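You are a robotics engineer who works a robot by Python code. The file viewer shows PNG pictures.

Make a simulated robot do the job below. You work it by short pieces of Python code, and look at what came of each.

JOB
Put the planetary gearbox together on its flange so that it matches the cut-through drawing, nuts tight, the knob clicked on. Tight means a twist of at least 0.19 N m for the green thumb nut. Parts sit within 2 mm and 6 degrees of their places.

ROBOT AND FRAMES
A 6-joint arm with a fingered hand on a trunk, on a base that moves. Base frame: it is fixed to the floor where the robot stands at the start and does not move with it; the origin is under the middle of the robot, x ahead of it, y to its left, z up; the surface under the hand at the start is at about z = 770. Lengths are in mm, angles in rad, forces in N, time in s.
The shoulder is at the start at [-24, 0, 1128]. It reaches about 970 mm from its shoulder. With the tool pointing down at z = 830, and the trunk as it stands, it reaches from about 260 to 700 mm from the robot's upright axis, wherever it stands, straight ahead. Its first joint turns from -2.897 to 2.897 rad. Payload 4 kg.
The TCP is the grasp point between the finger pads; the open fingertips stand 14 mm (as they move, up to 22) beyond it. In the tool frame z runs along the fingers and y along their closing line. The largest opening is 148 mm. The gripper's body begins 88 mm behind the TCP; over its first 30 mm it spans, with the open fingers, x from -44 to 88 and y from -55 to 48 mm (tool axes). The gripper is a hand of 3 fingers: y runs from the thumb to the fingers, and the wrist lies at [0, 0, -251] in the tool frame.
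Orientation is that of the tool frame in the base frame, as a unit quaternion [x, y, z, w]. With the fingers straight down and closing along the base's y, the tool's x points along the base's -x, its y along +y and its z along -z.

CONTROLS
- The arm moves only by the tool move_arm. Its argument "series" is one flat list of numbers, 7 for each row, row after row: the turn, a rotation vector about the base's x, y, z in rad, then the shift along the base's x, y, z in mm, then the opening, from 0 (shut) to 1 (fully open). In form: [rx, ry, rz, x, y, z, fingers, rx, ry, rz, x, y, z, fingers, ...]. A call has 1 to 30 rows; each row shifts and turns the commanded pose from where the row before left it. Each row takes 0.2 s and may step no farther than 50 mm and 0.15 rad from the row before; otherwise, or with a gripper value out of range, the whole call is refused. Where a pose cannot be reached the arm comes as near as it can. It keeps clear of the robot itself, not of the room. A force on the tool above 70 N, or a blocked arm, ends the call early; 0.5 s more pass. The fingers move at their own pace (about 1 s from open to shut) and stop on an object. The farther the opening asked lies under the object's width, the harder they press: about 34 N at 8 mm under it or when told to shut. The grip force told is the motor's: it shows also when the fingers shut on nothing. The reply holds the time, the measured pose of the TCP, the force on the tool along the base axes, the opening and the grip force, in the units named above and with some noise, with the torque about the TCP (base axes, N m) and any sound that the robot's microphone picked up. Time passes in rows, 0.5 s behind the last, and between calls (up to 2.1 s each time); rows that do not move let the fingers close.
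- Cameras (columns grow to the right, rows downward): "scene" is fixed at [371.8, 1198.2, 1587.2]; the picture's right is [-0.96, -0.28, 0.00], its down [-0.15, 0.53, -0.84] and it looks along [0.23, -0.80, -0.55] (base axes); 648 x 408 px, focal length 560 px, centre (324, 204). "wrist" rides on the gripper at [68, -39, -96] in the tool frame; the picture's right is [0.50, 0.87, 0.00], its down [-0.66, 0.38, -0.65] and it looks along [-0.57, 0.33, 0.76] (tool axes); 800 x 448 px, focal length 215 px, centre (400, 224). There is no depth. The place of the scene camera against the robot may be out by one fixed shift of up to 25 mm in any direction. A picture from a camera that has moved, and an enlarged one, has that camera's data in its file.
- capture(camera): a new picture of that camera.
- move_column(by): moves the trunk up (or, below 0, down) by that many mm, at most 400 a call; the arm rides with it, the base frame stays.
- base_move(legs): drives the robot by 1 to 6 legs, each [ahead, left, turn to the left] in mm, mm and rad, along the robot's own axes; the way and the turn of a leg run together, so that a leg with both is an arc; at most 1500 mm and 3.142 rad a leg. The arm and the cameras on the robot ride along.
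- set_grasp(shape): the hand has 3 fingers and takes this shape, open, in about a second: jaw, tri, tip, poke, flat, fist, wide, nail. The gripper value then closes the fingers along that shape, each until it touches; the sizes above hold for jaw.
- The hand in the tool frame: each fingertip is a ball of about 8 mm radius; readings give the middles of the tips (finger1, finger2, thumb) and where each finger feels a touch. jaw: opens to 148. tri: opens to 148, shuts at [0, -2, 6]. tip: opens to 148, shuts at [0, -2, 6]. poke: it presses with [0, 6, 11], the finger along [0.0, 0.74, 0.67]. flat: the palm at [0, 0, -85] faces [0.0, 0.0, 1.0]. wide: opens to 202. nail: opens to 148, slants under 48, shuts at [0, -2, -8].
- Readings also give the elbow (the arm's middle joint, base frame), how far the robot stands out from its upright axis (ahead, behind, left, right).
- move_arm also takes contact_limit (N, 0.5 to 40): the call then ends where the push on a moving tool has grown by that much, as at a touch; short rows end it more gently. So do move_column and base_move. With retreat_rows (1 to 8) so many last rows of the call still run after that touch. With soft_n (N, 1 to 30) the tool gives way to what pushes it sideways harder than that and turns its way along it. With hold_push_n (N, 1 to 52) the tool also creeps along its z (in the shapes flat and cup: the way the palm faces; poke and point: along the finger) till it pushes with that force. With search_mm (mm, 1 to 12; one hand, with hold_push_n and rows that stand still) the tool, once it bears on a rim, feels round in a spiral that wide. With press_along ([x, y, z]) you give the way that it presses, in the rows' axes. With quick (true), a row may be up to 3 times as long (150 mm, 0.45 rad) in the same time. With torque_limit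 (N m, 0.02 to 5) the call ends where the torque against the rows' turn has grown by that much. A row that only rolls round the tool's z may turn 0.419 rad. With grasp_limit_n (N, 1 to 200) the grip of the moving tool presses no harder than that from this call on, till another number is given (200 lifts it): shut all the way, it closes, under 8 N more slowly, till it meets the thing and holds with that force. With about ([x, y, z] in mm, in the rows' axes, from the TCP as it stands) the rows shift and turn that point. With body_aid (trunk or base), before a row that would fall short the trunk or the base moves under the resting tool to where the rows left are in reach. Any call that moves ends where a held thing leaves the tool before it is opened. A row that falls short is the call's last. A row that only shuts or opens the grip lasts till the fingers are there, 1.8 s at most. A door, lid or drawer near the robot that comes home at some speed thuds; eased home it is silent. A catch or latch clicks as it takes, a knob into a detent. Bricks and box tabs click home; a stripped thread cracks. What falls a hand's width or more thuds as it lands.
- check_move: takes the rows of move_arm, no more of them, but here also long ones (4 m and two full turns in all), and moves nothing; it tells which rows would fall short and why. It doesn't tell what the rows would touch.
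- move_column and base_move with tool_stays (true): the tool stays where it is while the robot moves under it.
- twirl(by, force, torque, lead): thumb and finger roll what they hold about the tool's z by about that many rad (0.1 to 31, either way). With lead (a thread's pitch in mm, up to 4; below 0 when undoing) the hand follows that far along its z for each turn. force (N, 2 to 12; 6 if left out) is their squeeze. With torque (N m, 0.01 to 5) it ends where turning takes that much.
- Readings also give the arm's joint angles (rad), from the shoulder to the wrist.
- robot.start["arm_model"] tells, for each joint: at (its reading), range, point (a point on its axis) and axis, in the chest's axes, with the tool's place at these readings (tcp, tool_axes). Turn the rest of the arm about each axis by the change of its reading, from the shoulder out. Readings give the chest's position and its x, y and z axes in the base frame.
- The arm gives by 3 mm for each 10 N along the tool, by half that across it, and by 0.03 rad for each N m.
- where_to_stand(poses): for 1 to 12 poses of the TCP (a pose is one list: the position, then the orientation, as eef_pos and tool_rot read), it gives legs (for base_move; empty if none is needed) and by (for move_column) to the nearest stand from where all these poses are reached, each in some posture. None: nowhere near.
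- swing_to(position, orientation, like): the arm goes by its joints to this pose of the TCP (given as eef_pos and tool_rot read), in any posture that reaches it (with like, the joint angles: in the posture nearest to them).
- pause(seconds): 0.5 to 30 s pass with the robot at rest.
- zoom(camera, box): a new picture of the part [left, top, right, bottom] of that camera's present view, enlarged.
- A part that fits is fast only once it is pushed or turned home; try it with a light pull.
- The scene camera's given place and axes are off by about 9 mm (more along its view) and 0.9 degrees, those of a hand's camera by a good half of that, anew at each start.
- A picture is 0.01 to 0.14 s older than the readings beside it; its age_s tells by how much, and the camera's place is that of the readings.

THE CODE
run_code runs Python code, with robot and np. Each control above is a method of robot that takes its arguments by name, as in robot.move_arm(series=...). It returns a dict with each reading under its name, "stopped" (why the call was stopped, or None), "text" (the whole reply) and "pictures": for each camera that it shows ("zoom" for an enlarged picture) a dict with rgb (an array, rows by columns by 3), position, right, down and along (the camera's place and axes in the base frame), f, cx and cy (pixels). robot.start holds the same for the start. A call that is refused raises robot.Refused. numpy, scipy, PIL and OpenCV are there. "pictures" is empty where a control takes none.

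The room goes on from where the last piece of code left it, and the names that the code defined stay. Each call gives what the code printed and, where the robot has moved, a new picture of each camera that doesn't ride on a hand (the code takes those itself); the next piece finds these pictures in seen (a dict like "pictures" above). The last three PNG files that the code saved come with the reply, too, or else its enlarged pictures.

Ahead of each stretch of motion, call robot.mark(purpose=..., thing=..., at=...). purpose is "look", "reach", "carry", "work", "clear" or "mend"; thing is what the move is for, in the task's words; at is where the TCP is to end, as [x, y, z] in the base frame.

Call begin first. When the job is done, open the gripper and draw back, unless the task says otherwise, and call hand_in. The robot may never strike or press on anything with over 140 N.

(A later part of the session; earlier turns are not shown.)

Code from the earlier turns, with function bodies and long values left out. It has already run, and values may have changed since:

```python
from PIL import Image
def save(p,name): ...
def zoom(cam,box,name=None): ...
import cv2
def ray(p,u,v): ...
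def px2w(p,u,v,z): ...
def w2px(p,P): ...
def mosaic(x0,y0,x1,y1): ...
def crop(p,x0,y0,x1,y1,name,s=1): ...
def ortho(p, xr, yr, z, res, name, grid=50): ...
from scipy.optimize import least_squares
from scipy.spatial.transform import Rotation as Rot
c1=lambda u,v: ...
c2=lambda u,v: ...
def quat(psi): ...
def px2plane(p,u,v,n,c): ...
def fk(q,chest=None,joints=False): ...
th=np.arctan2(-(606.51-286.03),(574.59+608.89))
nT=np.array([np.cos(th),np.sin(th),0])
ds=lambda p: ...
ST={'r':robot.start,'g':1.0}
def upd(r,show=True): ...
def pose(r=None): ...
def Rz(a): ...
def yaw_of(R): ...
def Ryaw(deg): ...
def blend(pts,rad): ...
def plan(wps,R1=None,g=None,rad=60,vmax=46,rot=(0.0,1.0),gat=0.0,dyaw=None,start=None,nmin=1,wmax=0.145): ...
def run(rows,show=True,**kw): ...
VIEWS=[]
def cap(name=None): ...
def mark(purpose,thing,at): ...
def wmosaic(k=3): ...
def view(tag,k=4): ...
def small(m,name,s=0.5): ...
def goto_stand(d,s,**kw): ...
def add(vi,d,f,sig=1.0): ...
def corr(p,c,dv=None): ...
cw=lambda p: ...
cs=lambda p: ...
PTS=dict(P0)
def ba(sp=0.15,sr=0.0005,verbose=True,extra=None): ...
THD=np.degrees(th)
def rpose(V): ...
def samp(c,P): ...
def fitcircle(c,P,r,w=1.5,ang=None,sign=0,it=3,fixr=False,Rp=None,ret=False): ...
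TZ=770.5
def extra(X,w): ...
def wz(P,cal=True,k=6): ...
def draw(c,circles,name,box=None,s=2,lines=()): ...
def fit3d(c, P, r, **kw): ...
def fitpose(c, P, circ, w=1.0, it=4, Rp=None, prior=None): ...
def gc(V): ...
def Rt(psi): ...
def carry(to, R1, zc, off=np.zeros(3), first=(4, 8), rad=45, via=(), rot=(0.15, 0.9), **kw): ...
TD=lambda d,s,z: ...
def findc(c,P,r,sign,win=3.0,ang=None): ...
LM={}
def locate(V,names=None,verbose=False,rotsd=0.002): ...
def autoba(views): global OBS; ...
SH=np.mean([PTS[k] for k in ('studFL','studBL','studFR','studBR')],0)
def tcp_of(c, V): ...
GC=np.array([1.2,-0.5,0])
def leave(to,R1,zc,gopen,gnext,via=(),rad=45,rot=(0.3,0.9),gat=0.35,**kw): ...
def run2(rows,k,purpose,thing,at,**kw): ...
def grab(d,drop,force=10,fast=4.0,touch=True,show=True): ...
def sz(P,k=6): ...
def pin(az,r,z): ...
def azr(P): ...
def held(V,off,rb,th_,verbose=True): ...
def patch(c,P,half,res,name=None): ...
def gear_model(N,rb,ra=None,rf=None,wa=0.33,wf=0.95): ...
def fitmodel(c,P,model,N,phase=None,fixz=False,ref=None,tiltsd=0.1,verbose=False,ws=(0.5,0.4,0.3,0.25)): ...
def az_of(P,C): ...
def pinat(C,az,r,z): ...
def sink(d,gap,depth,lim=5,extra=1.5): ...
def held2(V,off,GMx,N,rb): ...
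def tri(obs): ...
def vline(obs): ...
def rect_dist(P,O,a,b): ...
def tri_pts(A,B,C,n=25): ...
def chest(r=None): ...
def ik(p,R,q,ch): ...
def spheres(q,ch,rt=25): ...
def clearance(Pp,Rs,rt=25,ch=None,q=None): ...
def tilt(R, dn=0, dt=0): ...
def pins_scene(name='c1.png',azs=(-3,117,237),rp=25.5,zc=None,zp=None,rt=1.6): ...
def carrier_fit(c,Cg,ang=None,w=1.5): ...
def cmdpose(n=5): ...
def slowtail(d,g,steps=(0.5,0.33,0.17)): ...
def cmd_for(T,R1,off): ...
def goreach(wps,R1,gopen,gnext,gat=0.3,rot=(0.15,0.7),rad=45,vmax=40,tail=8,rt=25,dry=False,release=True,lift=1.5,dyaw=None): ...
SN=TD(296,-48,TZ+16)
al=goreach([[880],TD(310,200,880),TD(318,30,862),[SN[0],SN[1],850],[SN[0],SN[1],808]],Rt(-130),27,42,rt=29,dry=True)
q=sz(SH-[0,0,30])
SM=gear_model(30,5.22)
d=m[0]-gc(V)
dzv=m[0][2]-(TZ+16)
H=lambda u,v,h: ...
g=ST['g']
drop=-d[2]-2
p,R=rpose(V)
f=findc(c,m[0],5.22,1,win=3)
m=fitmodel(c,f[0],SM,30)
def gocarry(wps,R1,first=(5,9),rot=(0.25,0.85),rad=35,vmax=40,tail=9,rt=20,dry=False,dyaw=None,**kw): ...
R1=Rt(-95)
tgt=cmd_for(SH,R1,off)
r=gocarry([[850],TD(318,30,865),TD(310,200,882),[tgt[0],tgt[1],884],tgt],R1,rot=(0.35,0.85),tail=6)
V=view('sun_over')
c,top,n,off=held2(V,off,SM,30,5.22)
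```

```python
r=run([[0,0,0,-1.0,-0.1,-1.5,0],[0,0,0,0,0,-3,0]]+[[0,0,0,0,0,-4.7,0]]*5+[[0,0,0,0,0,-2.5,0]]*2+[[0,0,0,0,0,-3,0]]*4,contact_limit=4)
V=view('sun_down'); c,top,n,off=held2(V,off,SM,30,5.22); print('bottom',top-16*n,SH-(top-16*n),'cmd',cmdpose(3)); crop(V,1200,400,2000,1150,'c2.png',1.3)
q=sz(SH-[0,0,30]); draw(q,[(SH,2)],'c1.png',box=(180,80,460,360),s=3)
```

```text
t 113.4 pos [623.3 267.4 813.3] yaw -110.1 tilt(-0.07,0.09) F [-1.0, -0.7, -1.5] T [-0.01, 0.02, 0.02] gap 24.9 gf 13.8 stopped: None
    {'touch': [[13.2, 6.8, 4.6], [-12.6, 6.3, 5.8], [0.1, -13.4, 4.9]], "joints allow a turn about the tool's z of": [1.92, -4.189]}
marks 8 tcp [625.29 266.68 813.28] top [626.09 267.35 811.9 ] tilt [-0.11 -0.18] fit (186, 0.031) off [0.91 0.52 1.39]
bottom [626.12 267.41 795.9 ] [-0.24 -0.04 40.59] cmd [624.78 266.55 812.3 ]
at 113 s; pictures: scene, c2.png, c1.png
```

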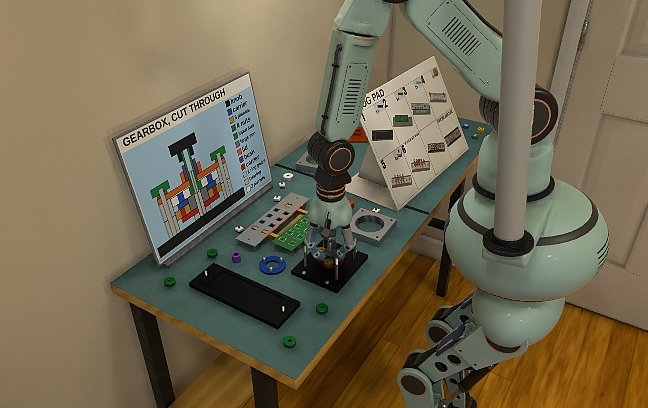

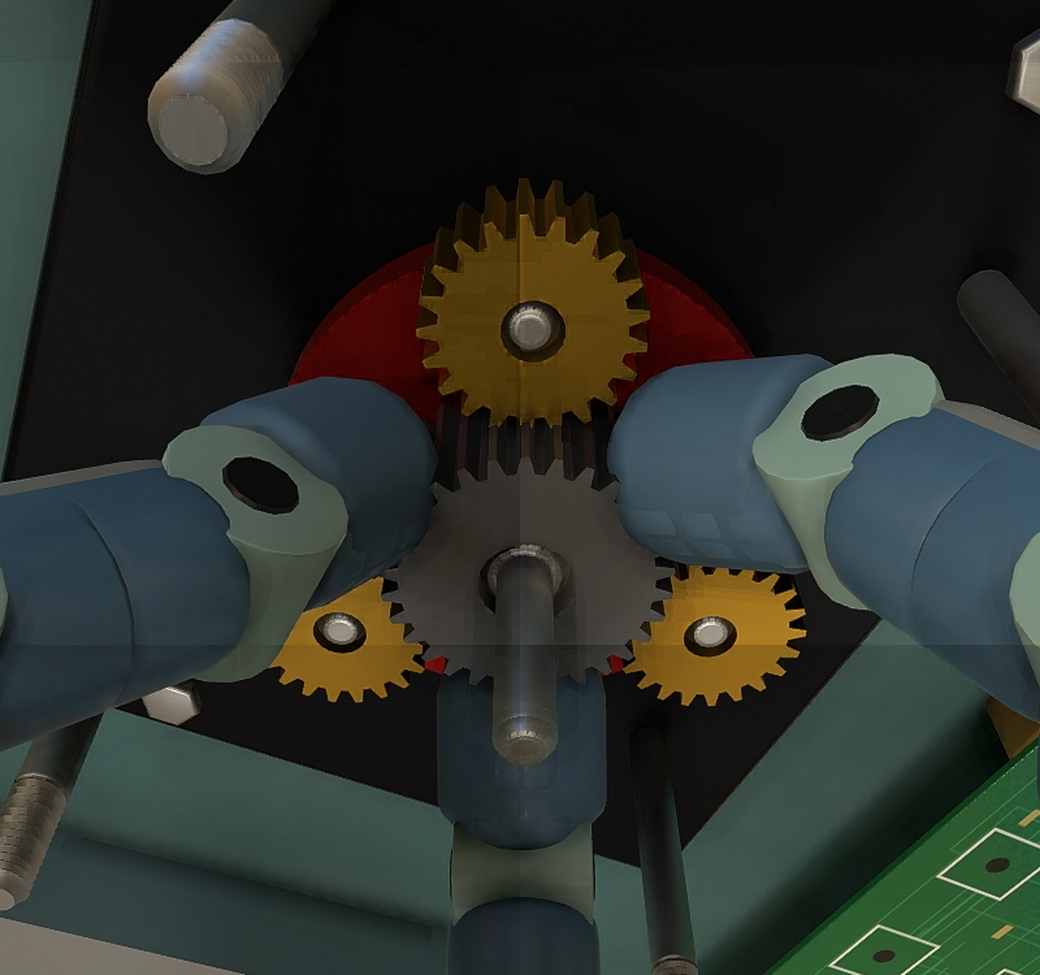

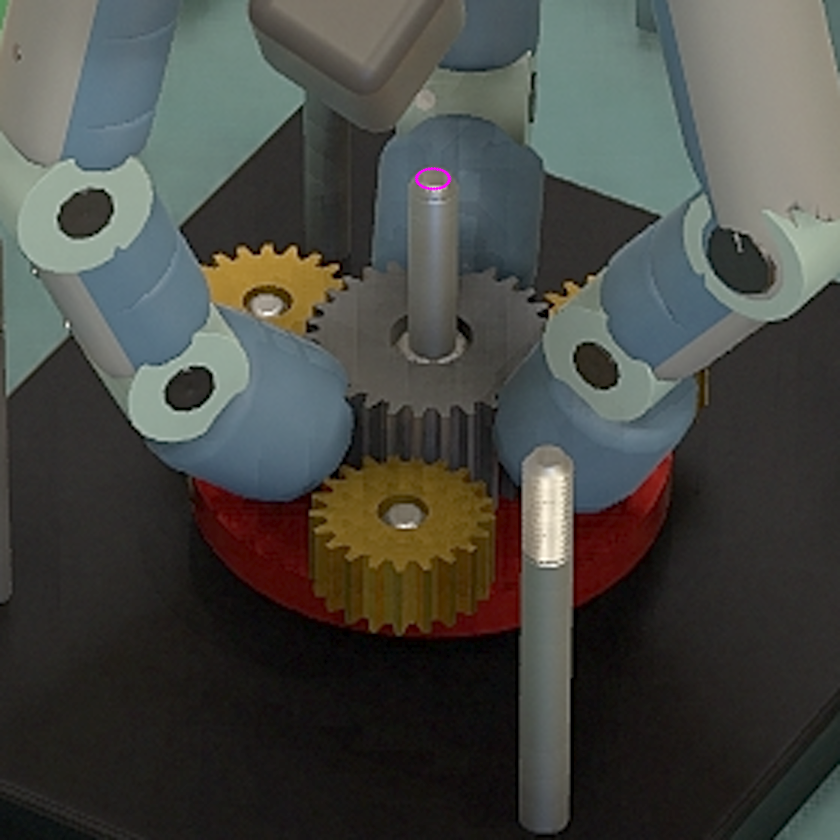

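```python
def ring_from(names):
    X=np.array([PTS[k] for k in names]); C=X.mean(0); a=np.arctan2((X-C)[:,1],(X-C)[:,0]); return C,np.degrees(np.angle(np.mean(np.exp(4j*(a-th-np.pi/4))))/4),np.linalg.norm((X-C)[:,:2],axis=1)
RC1,ry1,_=ring_from(['r1a','r1b','r1c','r1d']); SC,sy,_s=ring_from(['studFL','studBL','studFR','studBR']); print(ds(RC1),ry1,_,sy,_s)
R1=Rt(-90+ry1); tgt=RC1+Rz(np.radians(ry1))@nT*8.0-np.array([1,0.7,0]); tgt[2]=813
al=goreach([[876],[tgt[0],tgt[1],870],tgt],R1,35,130,gat=0.3,rt=73,dry=True)
print(robot.check_move(series=[float(x) for x in np.ravel(al+[[0,0,0,0,0,-25,0.8]])])['text'])
```

```text
(87.6, 254.8) 1.0804904422892683 [56.59 56.6  56.55 56.61] -0.2811477790734185 [56.58 56.57 56.6  56.58]
{'card': (39.3, 'finger', 8), 'gusset': (119.9, 'finger', 9), 'wall': (330.9, 'wrist', 0), 'board': (272.5, 'finger', 0)} ikerr 0.0 q min [-0.68  0.32  0.    2.25 -1.24  0.03  0.52] max [-0.24  0.58  0.    2.52 -0.21  0.33  1.46]
13 [(98.1, 420.6, 814), (98.1, 420.6, 825), (98.1, 417.7, 851), (97.5, 390.5, 873), (96.8, 353.3, 874), (96.0, 316.1, 872), (95.3, 279.2, 868), (94.8, 257.3, 847), (94.8, 254.0, 828), (94.8, 254.0, 821)]
every row is in reach
fingertips at the last pose, as now bent (base frame): [[591.0, 121.0, 783.0], [584.0, 88.0, 783.0], [560.0, 111.0, 783.0]]
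at 113 s; pictures: scene
```

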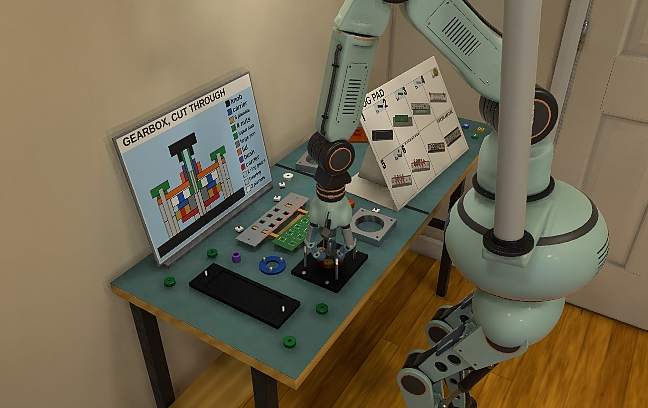

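```python
p_=cmdpose(3); path=[p_+[0,0,30],p_+[0,0,60]]+[p_*(1-u)+tgt*u+[0,0,60] for u in (0.3,0.6,0.8,0.95)]+[tgt+[0,0,h] for h in (40,30,20,10,5,0,-5,-10,-15,-20,-24)]
Q=clearance(path,[R1]*len(path),rt=73); print(Q[:,[0,1,3,4,5,6]])
for dn in (1.5,-1.5):
    Q=clearance(path,[tilt(R1,dn)]*len(path),rt=73); print(dn,Q[[6,11,-1]][:,[0,1,3,4,5,6]])
```

```text
{'card': (38.2, 'finger', 6), 'gusset': (119.8, 'finger', 10), 'wall': (324.0, 'elbow', 16), 'board': (277.1, 'finger', 16)} ikerr 0.0 q min [-0.7   0.3   0.    2.27 -2.63  0.03  0.43] max [-0.24  0.59  0.    2.52 -0.17  0.36  2.85]
[[-0.69  0.5   2.27 -0.3   0.29  0.95]
 [-0.7   0.42  2.27 -0.24  0.36  0.9 ]
 [-0.59  0.37  2.37 -0.24  0.3   0.8 ]
 [-0.45  0.33  2.45 -0.23  0.25  0.66]
 [-0.36  0.31  2.49 -0.2   0.22  0.54]
 [-0.28  0.3   2.52 -0.17  0.21  0.43]
 [-0.25  0.36  2.52 -0.23  0.14  0.46]
 [-0.25  0.4   2.52 -0.3   0.11  0.53]
 [-0.25  0.43  2.51 -0.42  0.08  0.65]
 [-0.24  0.47  2.51 -0.66  0.05  0.89]
 [-0.24  0.48  2.51 -0.89  0.04  1.12]
 [-0.24  0.5   2.5  -1.24  0.03  1.46]
 [-0.24  0.52  2.5  -1.68  0.03  1.9 ]
 [-0.24  0.54  2.5  -2.08  0.04  2.3 ]
 [-0.24  0.55  2.49 -2.35  0.04  2.58]
 [-0.24  0.57  2.49 -2.53  0.05  2.76]
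 [-0.24  0.59  2.48 -2.63  0.06  2.85]]
{'card': (38.3, 'finger', 6), 'gusset': (119.9, 'finger', 6), 'wall': (321.4, 'elbow', 16), 'board': (277.1, 'finger', 16)} ikerr 0.0 q min [-0.68  0.3   0.    2.25 -2.04  0.02  0.37] max [-0.24  0.59  0.    2.5  -0.11  0.39  2.26]
1.5 [[-0.24  0.37  2.5  -0.14  0.17  0.37]
 [-0.24  0.5   2.48 -0.44  0.06  0.66]
 [-0.24  0.59  2.47 -2.04  0.03  2.26]]
{'card': (38.1, 'finger', 7), 'gusset': (119.7, 'finger', 10), 'wall': (326.5, 'elbow', 16), 'board': (276.9, 'finger', 16)} ikerr 0.0 q min [-0.71  0.29  0.    2.28 -2.77  0.04  0.52] max [-0.25  0.59  0.    2.54 -0.26  0.34  3.  ]
-1.5 [[-0.25  0.36  2.54 -0.4   0.1   0.63]
 [-0.25  0.5   2.52 -2.25  0.05  2.48]
 [-0.25  0.59  2.5  -2.77  0.1   3.  ]]
at 113 s; pictures: scene
```

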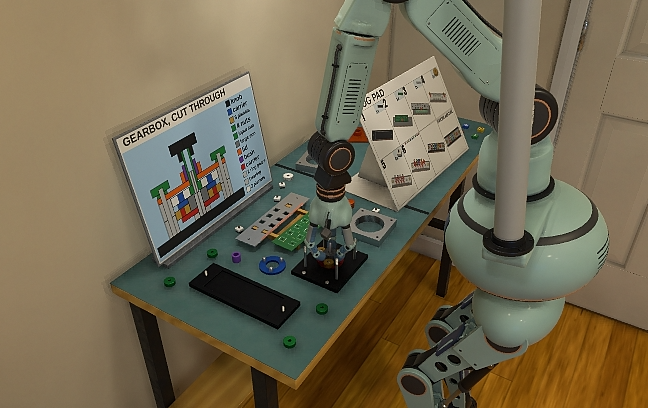

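```python
mark('clear','large sun',[625,266,868])
g=35/148; yw=np.radians(6.1)
r=run([[0,0,0,0,0,0,g],[0,0,0,0,0,1.5,g],[0,0,0,0,0,10,g],[0,0,0,0,0,22,g],[0,0,yw*0.6,0,0,16,g],[0,0,yw*0.4,0,0,7,130/148]])
mark('reach','ring gear',[tgt[0],tgt[1],790])
r=goto_stand(-167,20)
V=view('ring1_high'); small(V,'c2.png'); c,good=locate(V,verbose=True); print(tcp_of(c,V)[0],cmdpose(3))
q=sz(SH-[0,0,30]); draw(q,[(SH,2)],'c1.png',box=(180,80,460,360),s=3)
```

```text
t 115.7 pos [624.1 266.6 868.7] yaw -103.8 tilt(-0.32,0.04) F [-0.2, -0.7, 0.9] T [0.0, -0.02, 0.01] gap 115.5 gf 0.1 stopped: None
    {"joints allow a turn about the tool's z of": [2.094, -3.84]}
t 118.2 pos [582.2 103.7 868.1] yaw -104.7 tilt(-0.30,0.20) F [0.2, 0.9, 0.6] T [-0.02, 0.0, -0.01] gap 129.3 gf 0.0 stopped: None
[263.6, -57.2, -0.275] (-165.9, 13.7)
ring1_high 11 of 11 dv [ 0.23 -0.82  1.88  1.05  0.07  0.63] rms 0.58 ['pcb1', 'pcb2', 'pcb3', 'pcb4', 'pcb5', 'r1a', 'r1b', 'r1c', 'r1d', 'r2c', 'panelR']
[582.99 103.29 869.9 ] [581.77 103.44 869.01]
at 118 s; pictures: scene, c2.png, c1.png
```

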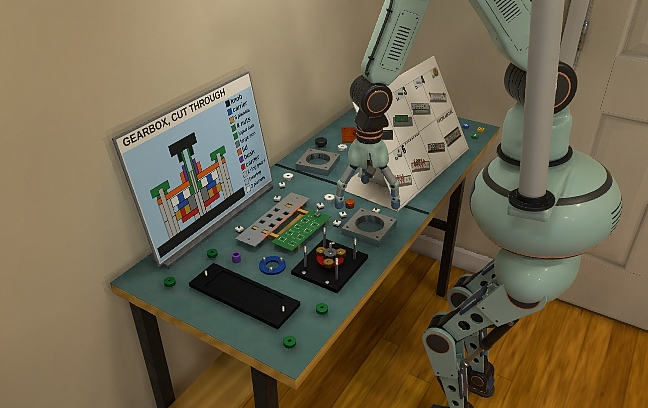

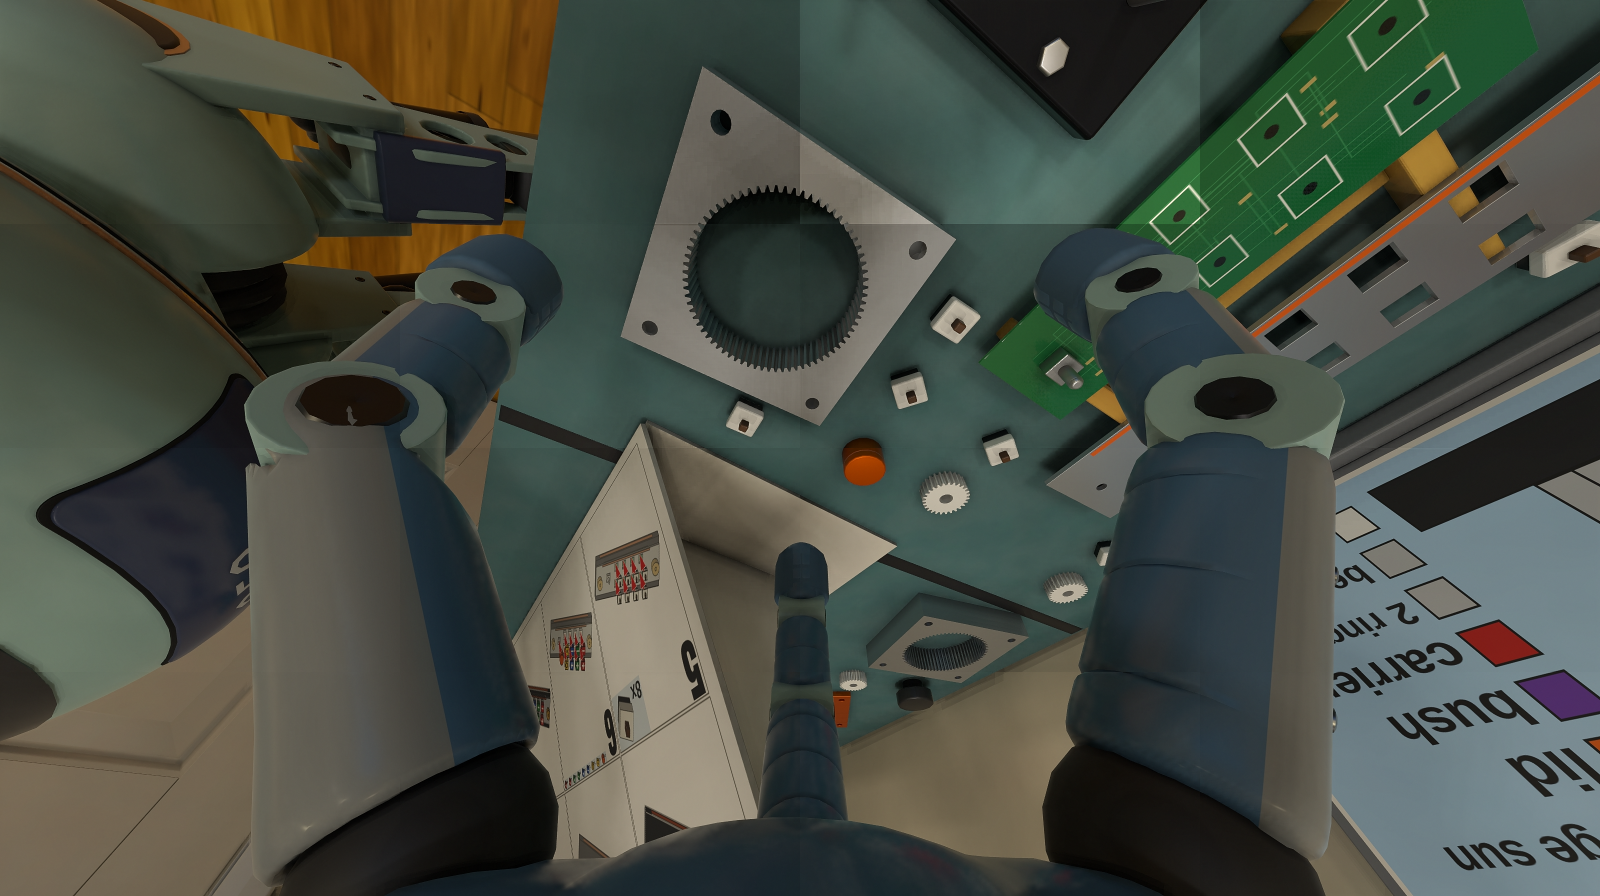

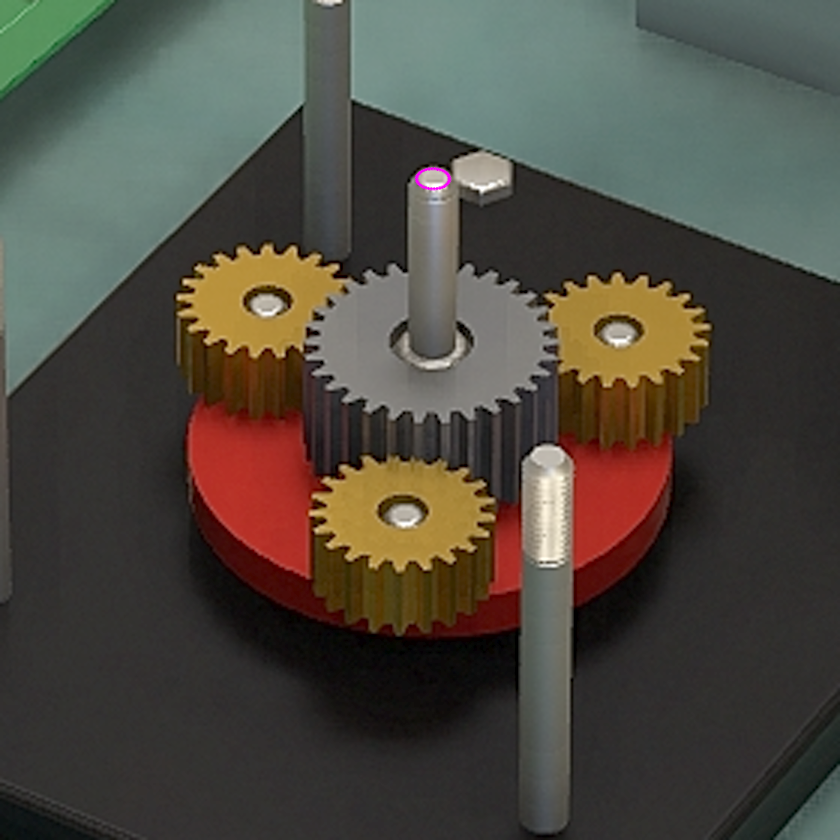

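```python
for k in ('r1a','r1b','r1c','r1d'): LM.pop(k)
pc_=cmdpose(3); ptrue=tcp_of(c,V)[0]+pose()[1]@GC
want=RC1+Rz(np.radians(ry1))@nT*8.0; tgt=pc_+(want-ptrue); tgt[2]=806
rows,Pp,Rs=plan([[tgt[0],tgt[1],830],tgt],R1,rad=30,start=(pc_,pose()[1]),rot=(0,0.6)); Q=clearance(Pp,Rs,rt=73)
r=run(rows)
g=ST['g']; r=run([[0,0,0,0,0,-4.4,g]]*4,contact_limit=2.5)
V=view('ring1_low'); small(V,'c2.png'); c,good=locate(V,verbose=True); p,R=tcp_of(c,V); print(p,want-(p+R@GC))
```

```text
{'card': (36.4, 'finger', 0), 'gusset': (117.9, 'finger', 0), 'wall': (330.3, 'wrist', 0), 'board': (277.7, 'finger', 2)} ikerr 0.0 q min [-0.69  0.43  0.    2.26 -0.42  0.2   0.88] max [-0.69  0.6   0.    2.27 -0.22  0.36  1.07]
t 119.1 pos [579.1 105.4 806.9] yaw -104.1 tilt(-0.16,0.02) F [-0.4, 1.1, -0.2] T [0.02, -0.02, -0.03] gap 129.3 gf 0.1 stopped: None
    {"joints allow a turn about the tool's z of": [1.92, -4.014]}
t 120.2 pos [577.2 104.5 789.4] yaw -104.1 tilt(-0.14,0.18) F [0.0, 0.4, -0.1] T [-0.01, 0.0, 0.0] gap 129.3 gf 0.0 stopped: None
    {"joints allow a turn about the tool's z of": [1.92, -4.189]}
ring1_low 1 of 2 dv [ 0.07  0.35 -1.42 -0.1  -0.29  0.23] rms 0.21 ['pcb5']
[577.34 104.85 790.45] [1.82 1.18 0.46]
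at 120 s; pictures: scene, c2.png
```

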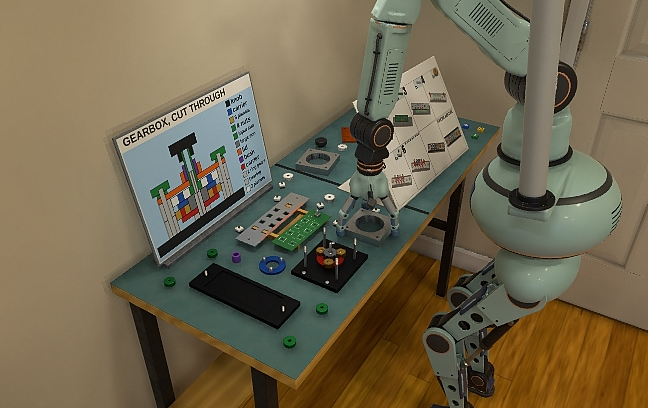

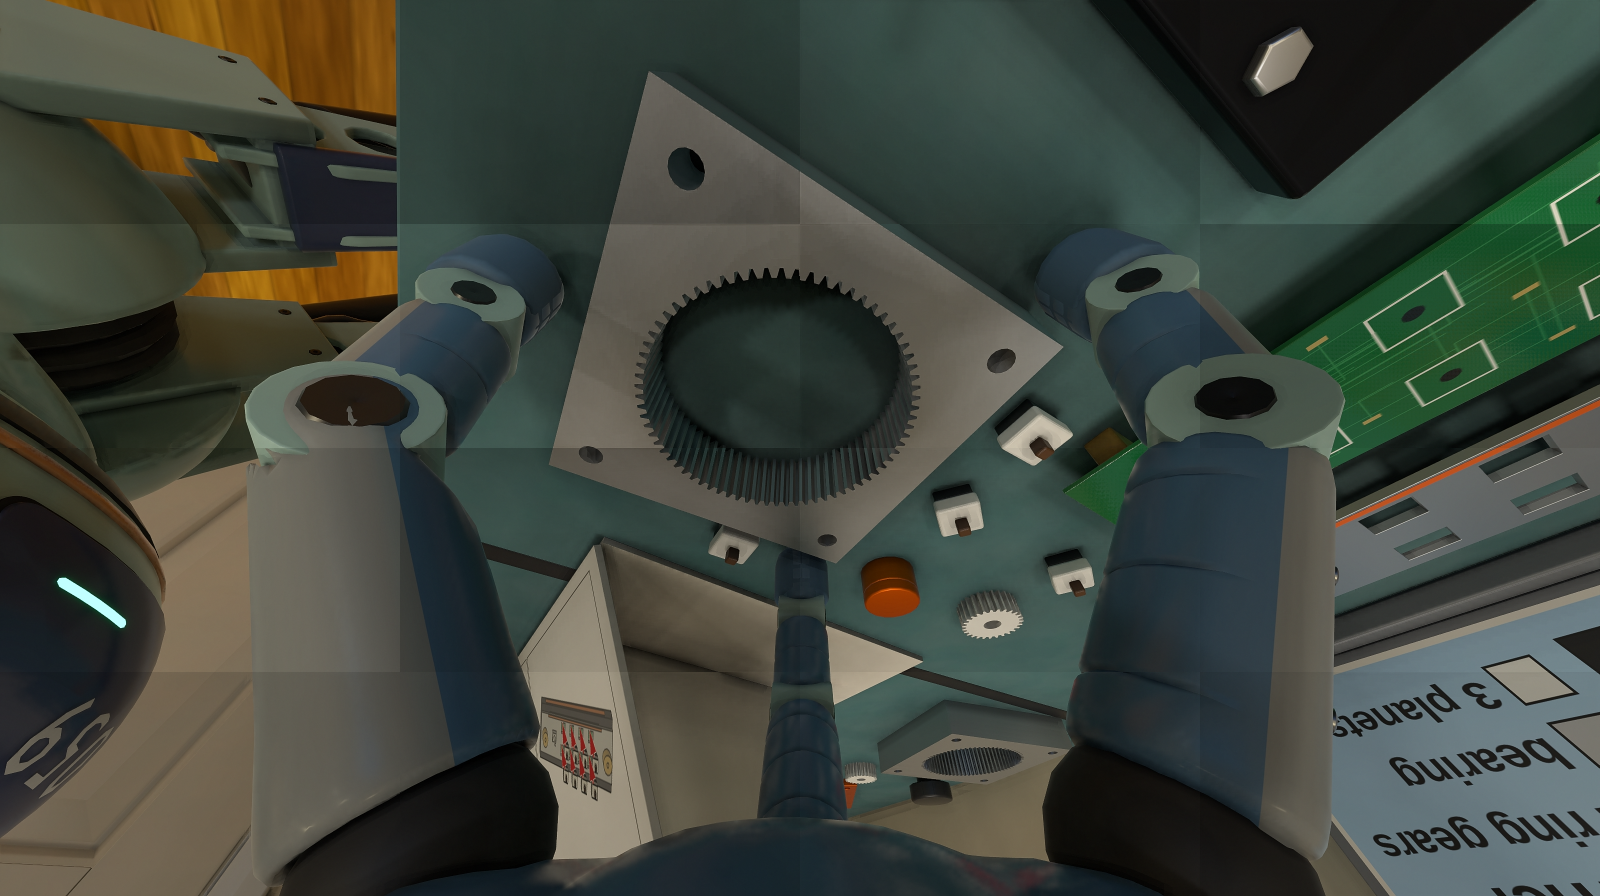

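```python
SQ=np.array([[40,40,0],[-40,40,0],[-40,-40,0],[40,-40,0.]])
def fitsq(c,C,Rm,win=4,rh=3.3,verbose=True):
    C=np.array(C,float)
    for w in (win,0.8):
        ob=[]
        for s_ in SQ:
            f=findc(c,C+Rm@s_,rh,1,win=w)
            if f and f[2]>0.7 and abs(f[1]-rh)<0.3 and f[3]>0.015: ob.append((s_,w2px(c,f[0])))
        if len(ob)<3: print('only',len(ob)); return C,Rm
        X=np.array([o[0] for o in ob]); U=np.array([o[1] for o in ob])
        s=least_squares(lambda x:np.r_[(w2px(c,C+x[:3]+X@(Rot.from_rotvec(x[3:]).as_matrix()@Rm).T)-U).ravel(),x[3:5]*3],np.zeros(6),x_scale=[1]*3+[.02]*3)
        C=C+s.x[:3]; Rm=Rot.from_rotvec(s.x[3:]).as_matrix()@Rm
    if verbose: print('square',C,'yaw %.2f'%(np.degrees(np.arctan2(Rm[1,0],Rm[0,0]))-THD),'tilt',np.degrees(Rm[:2,2]),'n',len(ob),'rms %.2f'%np.sqrt((s.fun**2).mean()))
    return C,Rm
c=cw(V); p,R=rpose(V); Cr,Rr=fitsq(c,RC1,Rz(th+np.radians(ry1))); d=Cr+Rr[:,0]*8-(p+R@GC); print(d)
r=run([[0,0,0,d[0]*0.7,d[1]*0.7,-0.8,g],[0,0,0,0,0,0,0]],grasp_limit_n=25); print(r.get('touch'),r['fingertips'])
mark('carry','ring gear',[SH[0],SH[1],801])
r=run([[0,0,0,0,0,3,0],[0,0,0,0,0,6,0]]); print(r.get('touch'),r['fingertips'])
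V=view('ring1_lift'); small(V,'c2.png'); c=cw(V); p,R=rpose(V); Cr,Rr=fitsq(c,Cr+[0,0,8],Rr); off=R.T@(Cr-p); Rrel=R.T@Rr; print(off)
```

```text
square [570.53 109.89 790.97] yaw 1.09 tilt [-0.07  0.06] n 4 rms 0.04
[0.91 1.5  0.75]
t 121.7 pos [577.8 106.3 789.1] yaw -104.2 tilt(-0.14,0.18) F [-0.2, -0.7, 0.5] T [0.03, 0.01, 0.01] gap 112.8 gf 25.1 stopped: None
    {'touch': [[50.9, 28.9, 7.0], [-49.3, 27.8, 6.4], [0.1, -55.9, 6.8]], "joints allow a turn about the tool's z of": [1.92, -4.189]}
[[50.9, 28.9, 7.0], [-49.3, 27.8, 6.4], [0.1, -55.9, 6.8]] [[56.4, 28.5, 7.3], [-53.2, 28.3, 5.9], [0.6, -61.2, 7.0]]
t 122.6 pos [578.1 105.5 798.4] yaw -104.2 tilt(-0.14,0.18) F [0.2, 0.2, -3.0] T [0.02, 0.02, 0.02] gap 104.0 gf 24.8 stopped: None
    {'touch': [[50.5, 26.5, 6.4], [-49.2, 26.9, 5.2], [-0.9, -46.6, 6.5]], "joints allow a turn about the tool's z of": [1.92, -4.189]}
[[50.5, 26.5, 6.4], [-49.2, 26.9, 5.2], [-0.9, -46.6, 6.5]] [[55.0, 26.6, 7.0], [-54.0, 26.9, 6.0], [0.0, -51.1, 6.4]]
only 0
[ 1.33 -8.66 -0.03]
at 123 s; pictures: scene, c2.png
```

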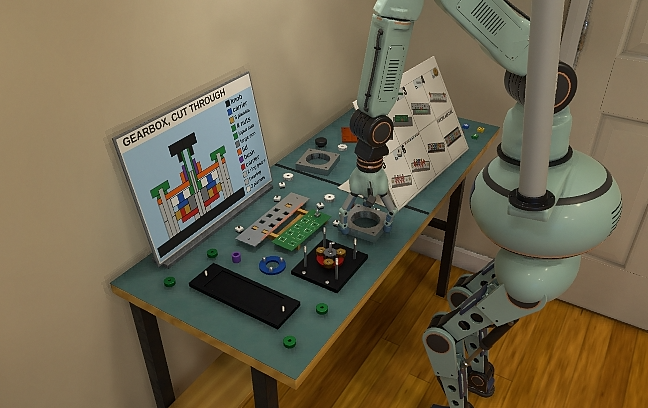

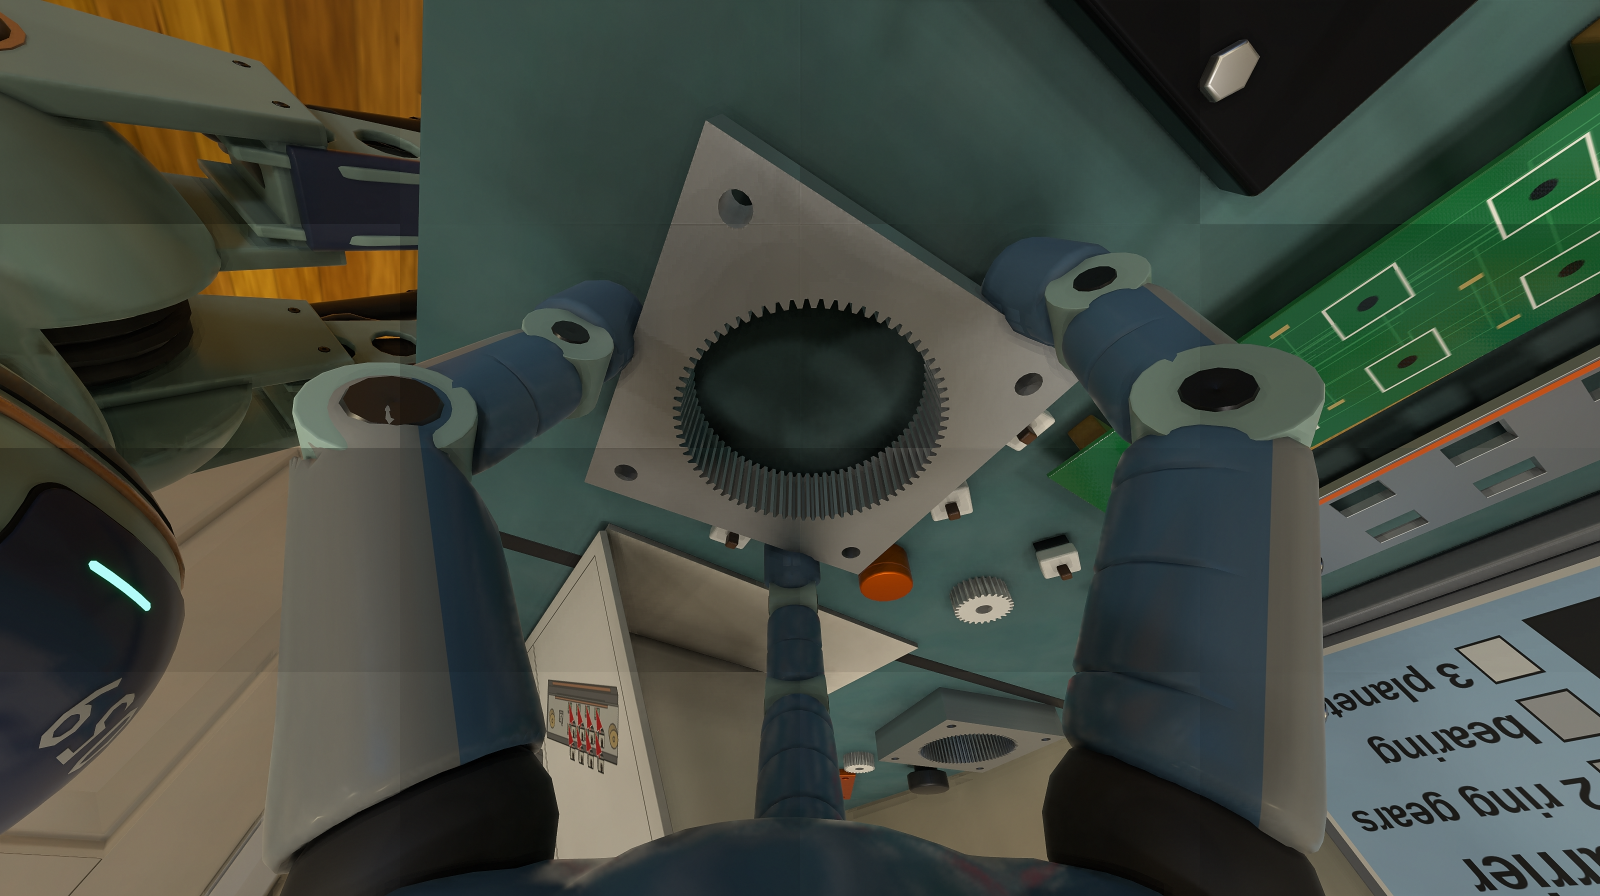

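```python
Cg=np.mean([px2w(c,2*u,2*v,p[2]) for u,v in ((736,208),(1028,384),(850,552),(626,472))],0)
Cr,Rr=fitsq(c,Cg,Rr); off=R.T@(Cr-p); Rrel=R.T@Rr; print(off,p)
V2=view('ring1_lift2'); c2_=cw(V2); p2,R2=rpose(V2); Cr2,Rr2=fitsq(c2_,Cr,Rr); print(R2.T@(Cr2-p2),p2)
q=zoom('scene',[320,180,428,248],'c1.png')
```

```text
square [581.54 107.34 800.27] yaw 1.08 tilt [-0.07  0.05] n 4 rms 0.04
[ 1.58  2.63 -1.34] [578.6  106.46 798.93]
square [581.54 107.34 800.27] yaw 1.08 tilt [-0.07  0.05] n 4 rms 0.04
[ 1.58  2.63 -1.34] [578.6  106.46 798.93]
at 123 s; pictures: c1.png
```

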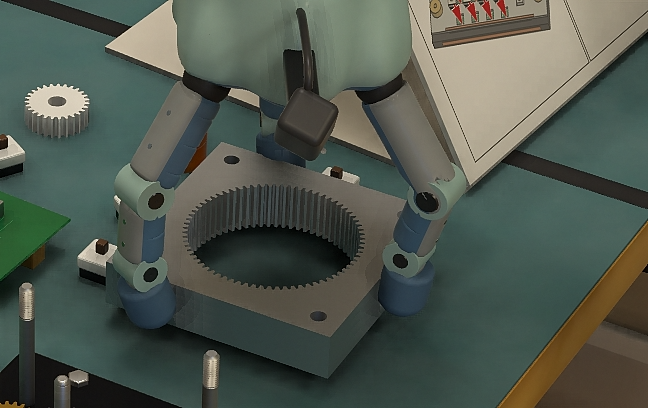

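```python
Vh=[v for v in VIEWS if v['tag']=='ring1_low'][0]
print('switches',ds(px2w(cw(Vh),2*1047,2*451,TZ+18)),ds(px2w(c,2*1031,2*437,TZ+18)),ds(px2w(cw(Vh),2*964,2*529,TZ+18)),ds(px2w(c,2*953,2*512,TZ+18)))
SZ=SC[2]
def pose_for(Rrel,off,C,Rgoal):
    R1=Rgoal@Rrel.T; return np.array(C)-R1@off,R1
Rgoal=Rz(th+np.radians(sy))
tgt,R1=pose_for(Rrel,off,[SC[0],SC[1],SZ+3.5+20.5],Rgoal); tgt=tgt-np.array([0.6,0.3,0]); print(tgt,np.degrees(yaw_of(R1)),np.degrees(R1[:2,2]))
r=gocarry([[878],[tgt[0],tgt[1],878],tgt],R1,first=(6,),rad=25,vmax=32,tail=6,rt=62); print(r.get('touch'),r['fingertips'])
V=view('ring1_over'); small(V,'c2.png'); c,good=locate(V,verbose=True); p,R=tcp_of(c,V); Cr,Rr=fitsq(c,p+R@off,R@Rrel); off=R.T@(Cr-p); Rrel=R.T@Rr; print(off,SC-(Cr-20.5*Rr[:,2]))
q=sz(SH-[0,0,5],4); save(q,'c1.png')
```

```text
switches (162.0, 281.3) (163.3, 280.9) (166.8, 242.7) (167.1, 242.5)
[622.32 266.26 860.79] -105.64552350182807 [-0.08  0.1 ]
{'card': (42.4, 'finger', 2), 'gusset': (123.8, 'finger', 0), 'wall': (332.6, 'wrist', 11), 'board': (282.9, 'finger', 0)} ikerr 0.0 q min [-0.96  0.43  0.    1.85 -0.42  0.19  0.9 ] max [-0.69  0.65  0.    2.27 -0.19  0.59  1.12]
t 125.7 pos [621.4 264.9 860.9] yaw -105.5 tilt(-0.20,-0.30) F [-0.1, 0.6, -2.7] T [0.01, 0.02, 0.01] gap 104.9 gf 25.3 stopped: None
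    {'touch': [[51.2, 29.8, 7.2], [-48.5, 28.8, 5.6], [0.0, -45.1, 6.9]], "joints allow a turn about the tool's z of": [1.745, -4.014]}
[[51.2, 29.8, 7.2], [-48.5, 28.8, 5.6], [0.0, -45.1, 6.9]] [[55.4, 29.7, 7.0], [-54.3, 28.9, 6.1], [0.2, -50.9, 6.4]]
ring1_over 4 of 4 dv [ 0.08 -0.11  0.6   0.92 -0.77 -0.86] rms 0.16 ['pcb1', 'pcb3', 'pcb5', 'pcb7']
square [627.54 266.54 862.01] yaw -0.32 tilt [-0.48  0.64] n 4 rms 0.03
[ 1.6   4.95 -1.11] [-1.84  1.06 -3.38]
at 126 s; pictures: scene, c2.png, c1.png
```

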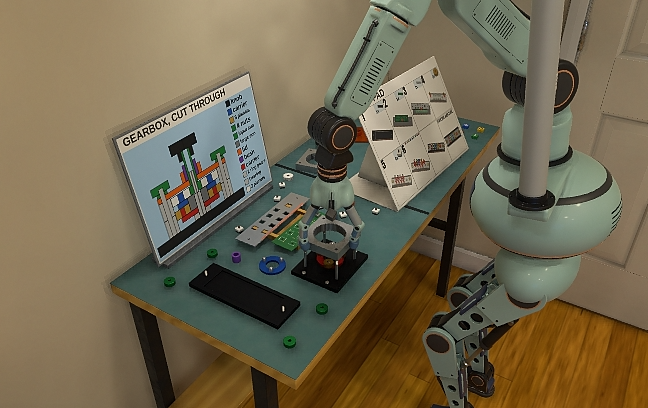

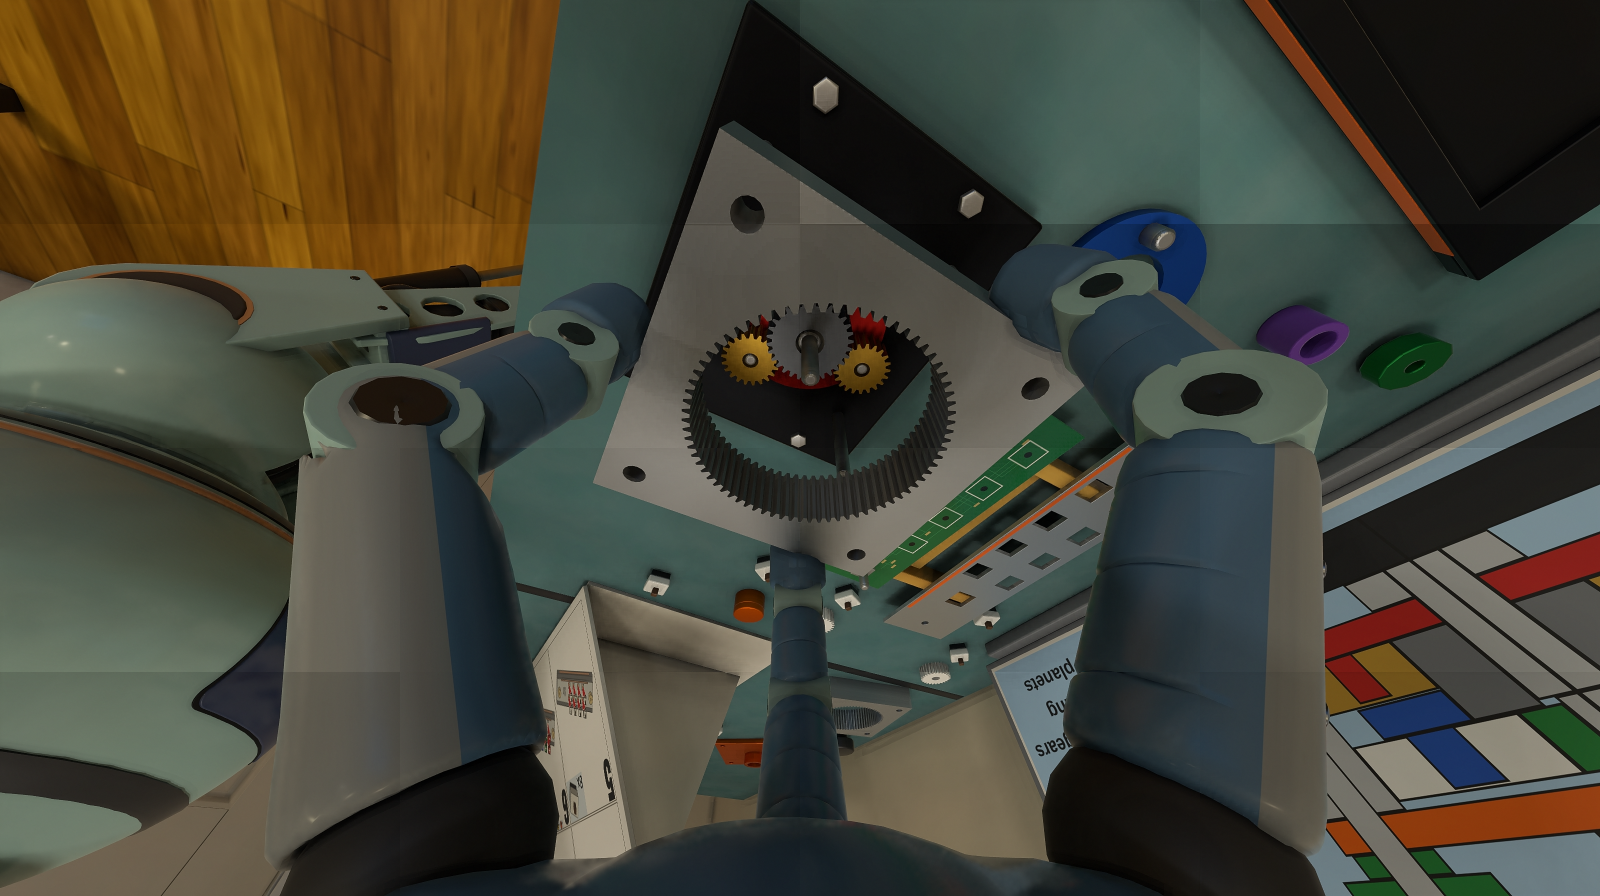

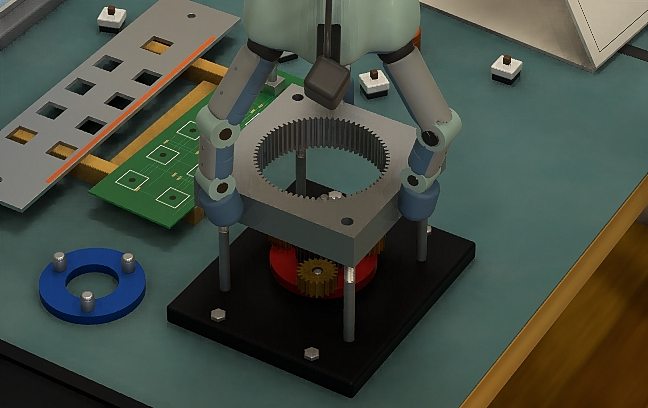

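```python
def fithex(c,P,win=3,rh=3.55):
    res=0.1; n=int((rh*1.2+win+1)/res); ax=np.arange(-n,n+1)*res; X,Y=np.meshgrid(ax,ax); Q=np.array(P)+np.stack([X,Y,0*X],-1)
    if ((Q-c['position'])@c['along']).min()<10: return None
    uv=w2px(c,Q); h,w=c['rgb'].shape[:2]
    if uv.min()<0 or uv[...,0].max()>w or uv[...,1].max()>h: return None
    I=samp(c,Q).mean(2); 
    if I.max()-np.median(I)<50: return None
    # far-side edges only: they border the black flange directly
    B=(I>np.percentile(I,5)+0.35*(np.percentile(I,99)-np.percentile(I,5))).astype(np.uint8)
    cn,_=cv2.findContours(B,cv2.RETR_EXTERNAL,cv2.CHAIN_APPROX_NONE); cn=max(cn,key=len)[:,0]; pts=np.stack([ax[cn[:,0]],ax[cn[:,1]]],1)
    return pts,I
ims=[]
for k in ('hexFL','hexBL','hexBR'): ims.append(patch(c,PTS[k],7,0.04))
ims.append(patch(c,SH,7,0.04))
im=np.hstack(ims).copy()
for i in range(4): cv2.drawMarker(im,(175+350*i,175),(255,0,255),cv2.MARKER_CROSS,20); cv2.circle(im,(175+350*i,175),100 if i<3 else 50,(255,0,255),1)
Vr_=[v for v in VIEWS if v['tag']=='sun_over'][0]; cr_=locate(Vr_)[0]
ims=[patch(cr_,PTS[k],7,0.04) for k in ('hexFL','hexBL')]; cr2=locate([v for v in VIEWS if v['tag']=='gold2_over'][0])[0]; ims+=[patch(cr2,PTS['hexBL'],7,0.04),patch(cr2,SH,7,0.04)]
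im2=np.hstack(ims).copy()
for i in range(4): cv2.drawMarker(im2,(175+350*i,175),(255,0,255),cv2.MARKER_CROSS,20); cv2.circle(im2,(175+350*i,175),100 if i<3 else 50,(255,0,255),1)
Image.fromarray(np.vstack([im,im2])).save('c1.png')
```

```text
at 126 s; pictures: c1.png
```

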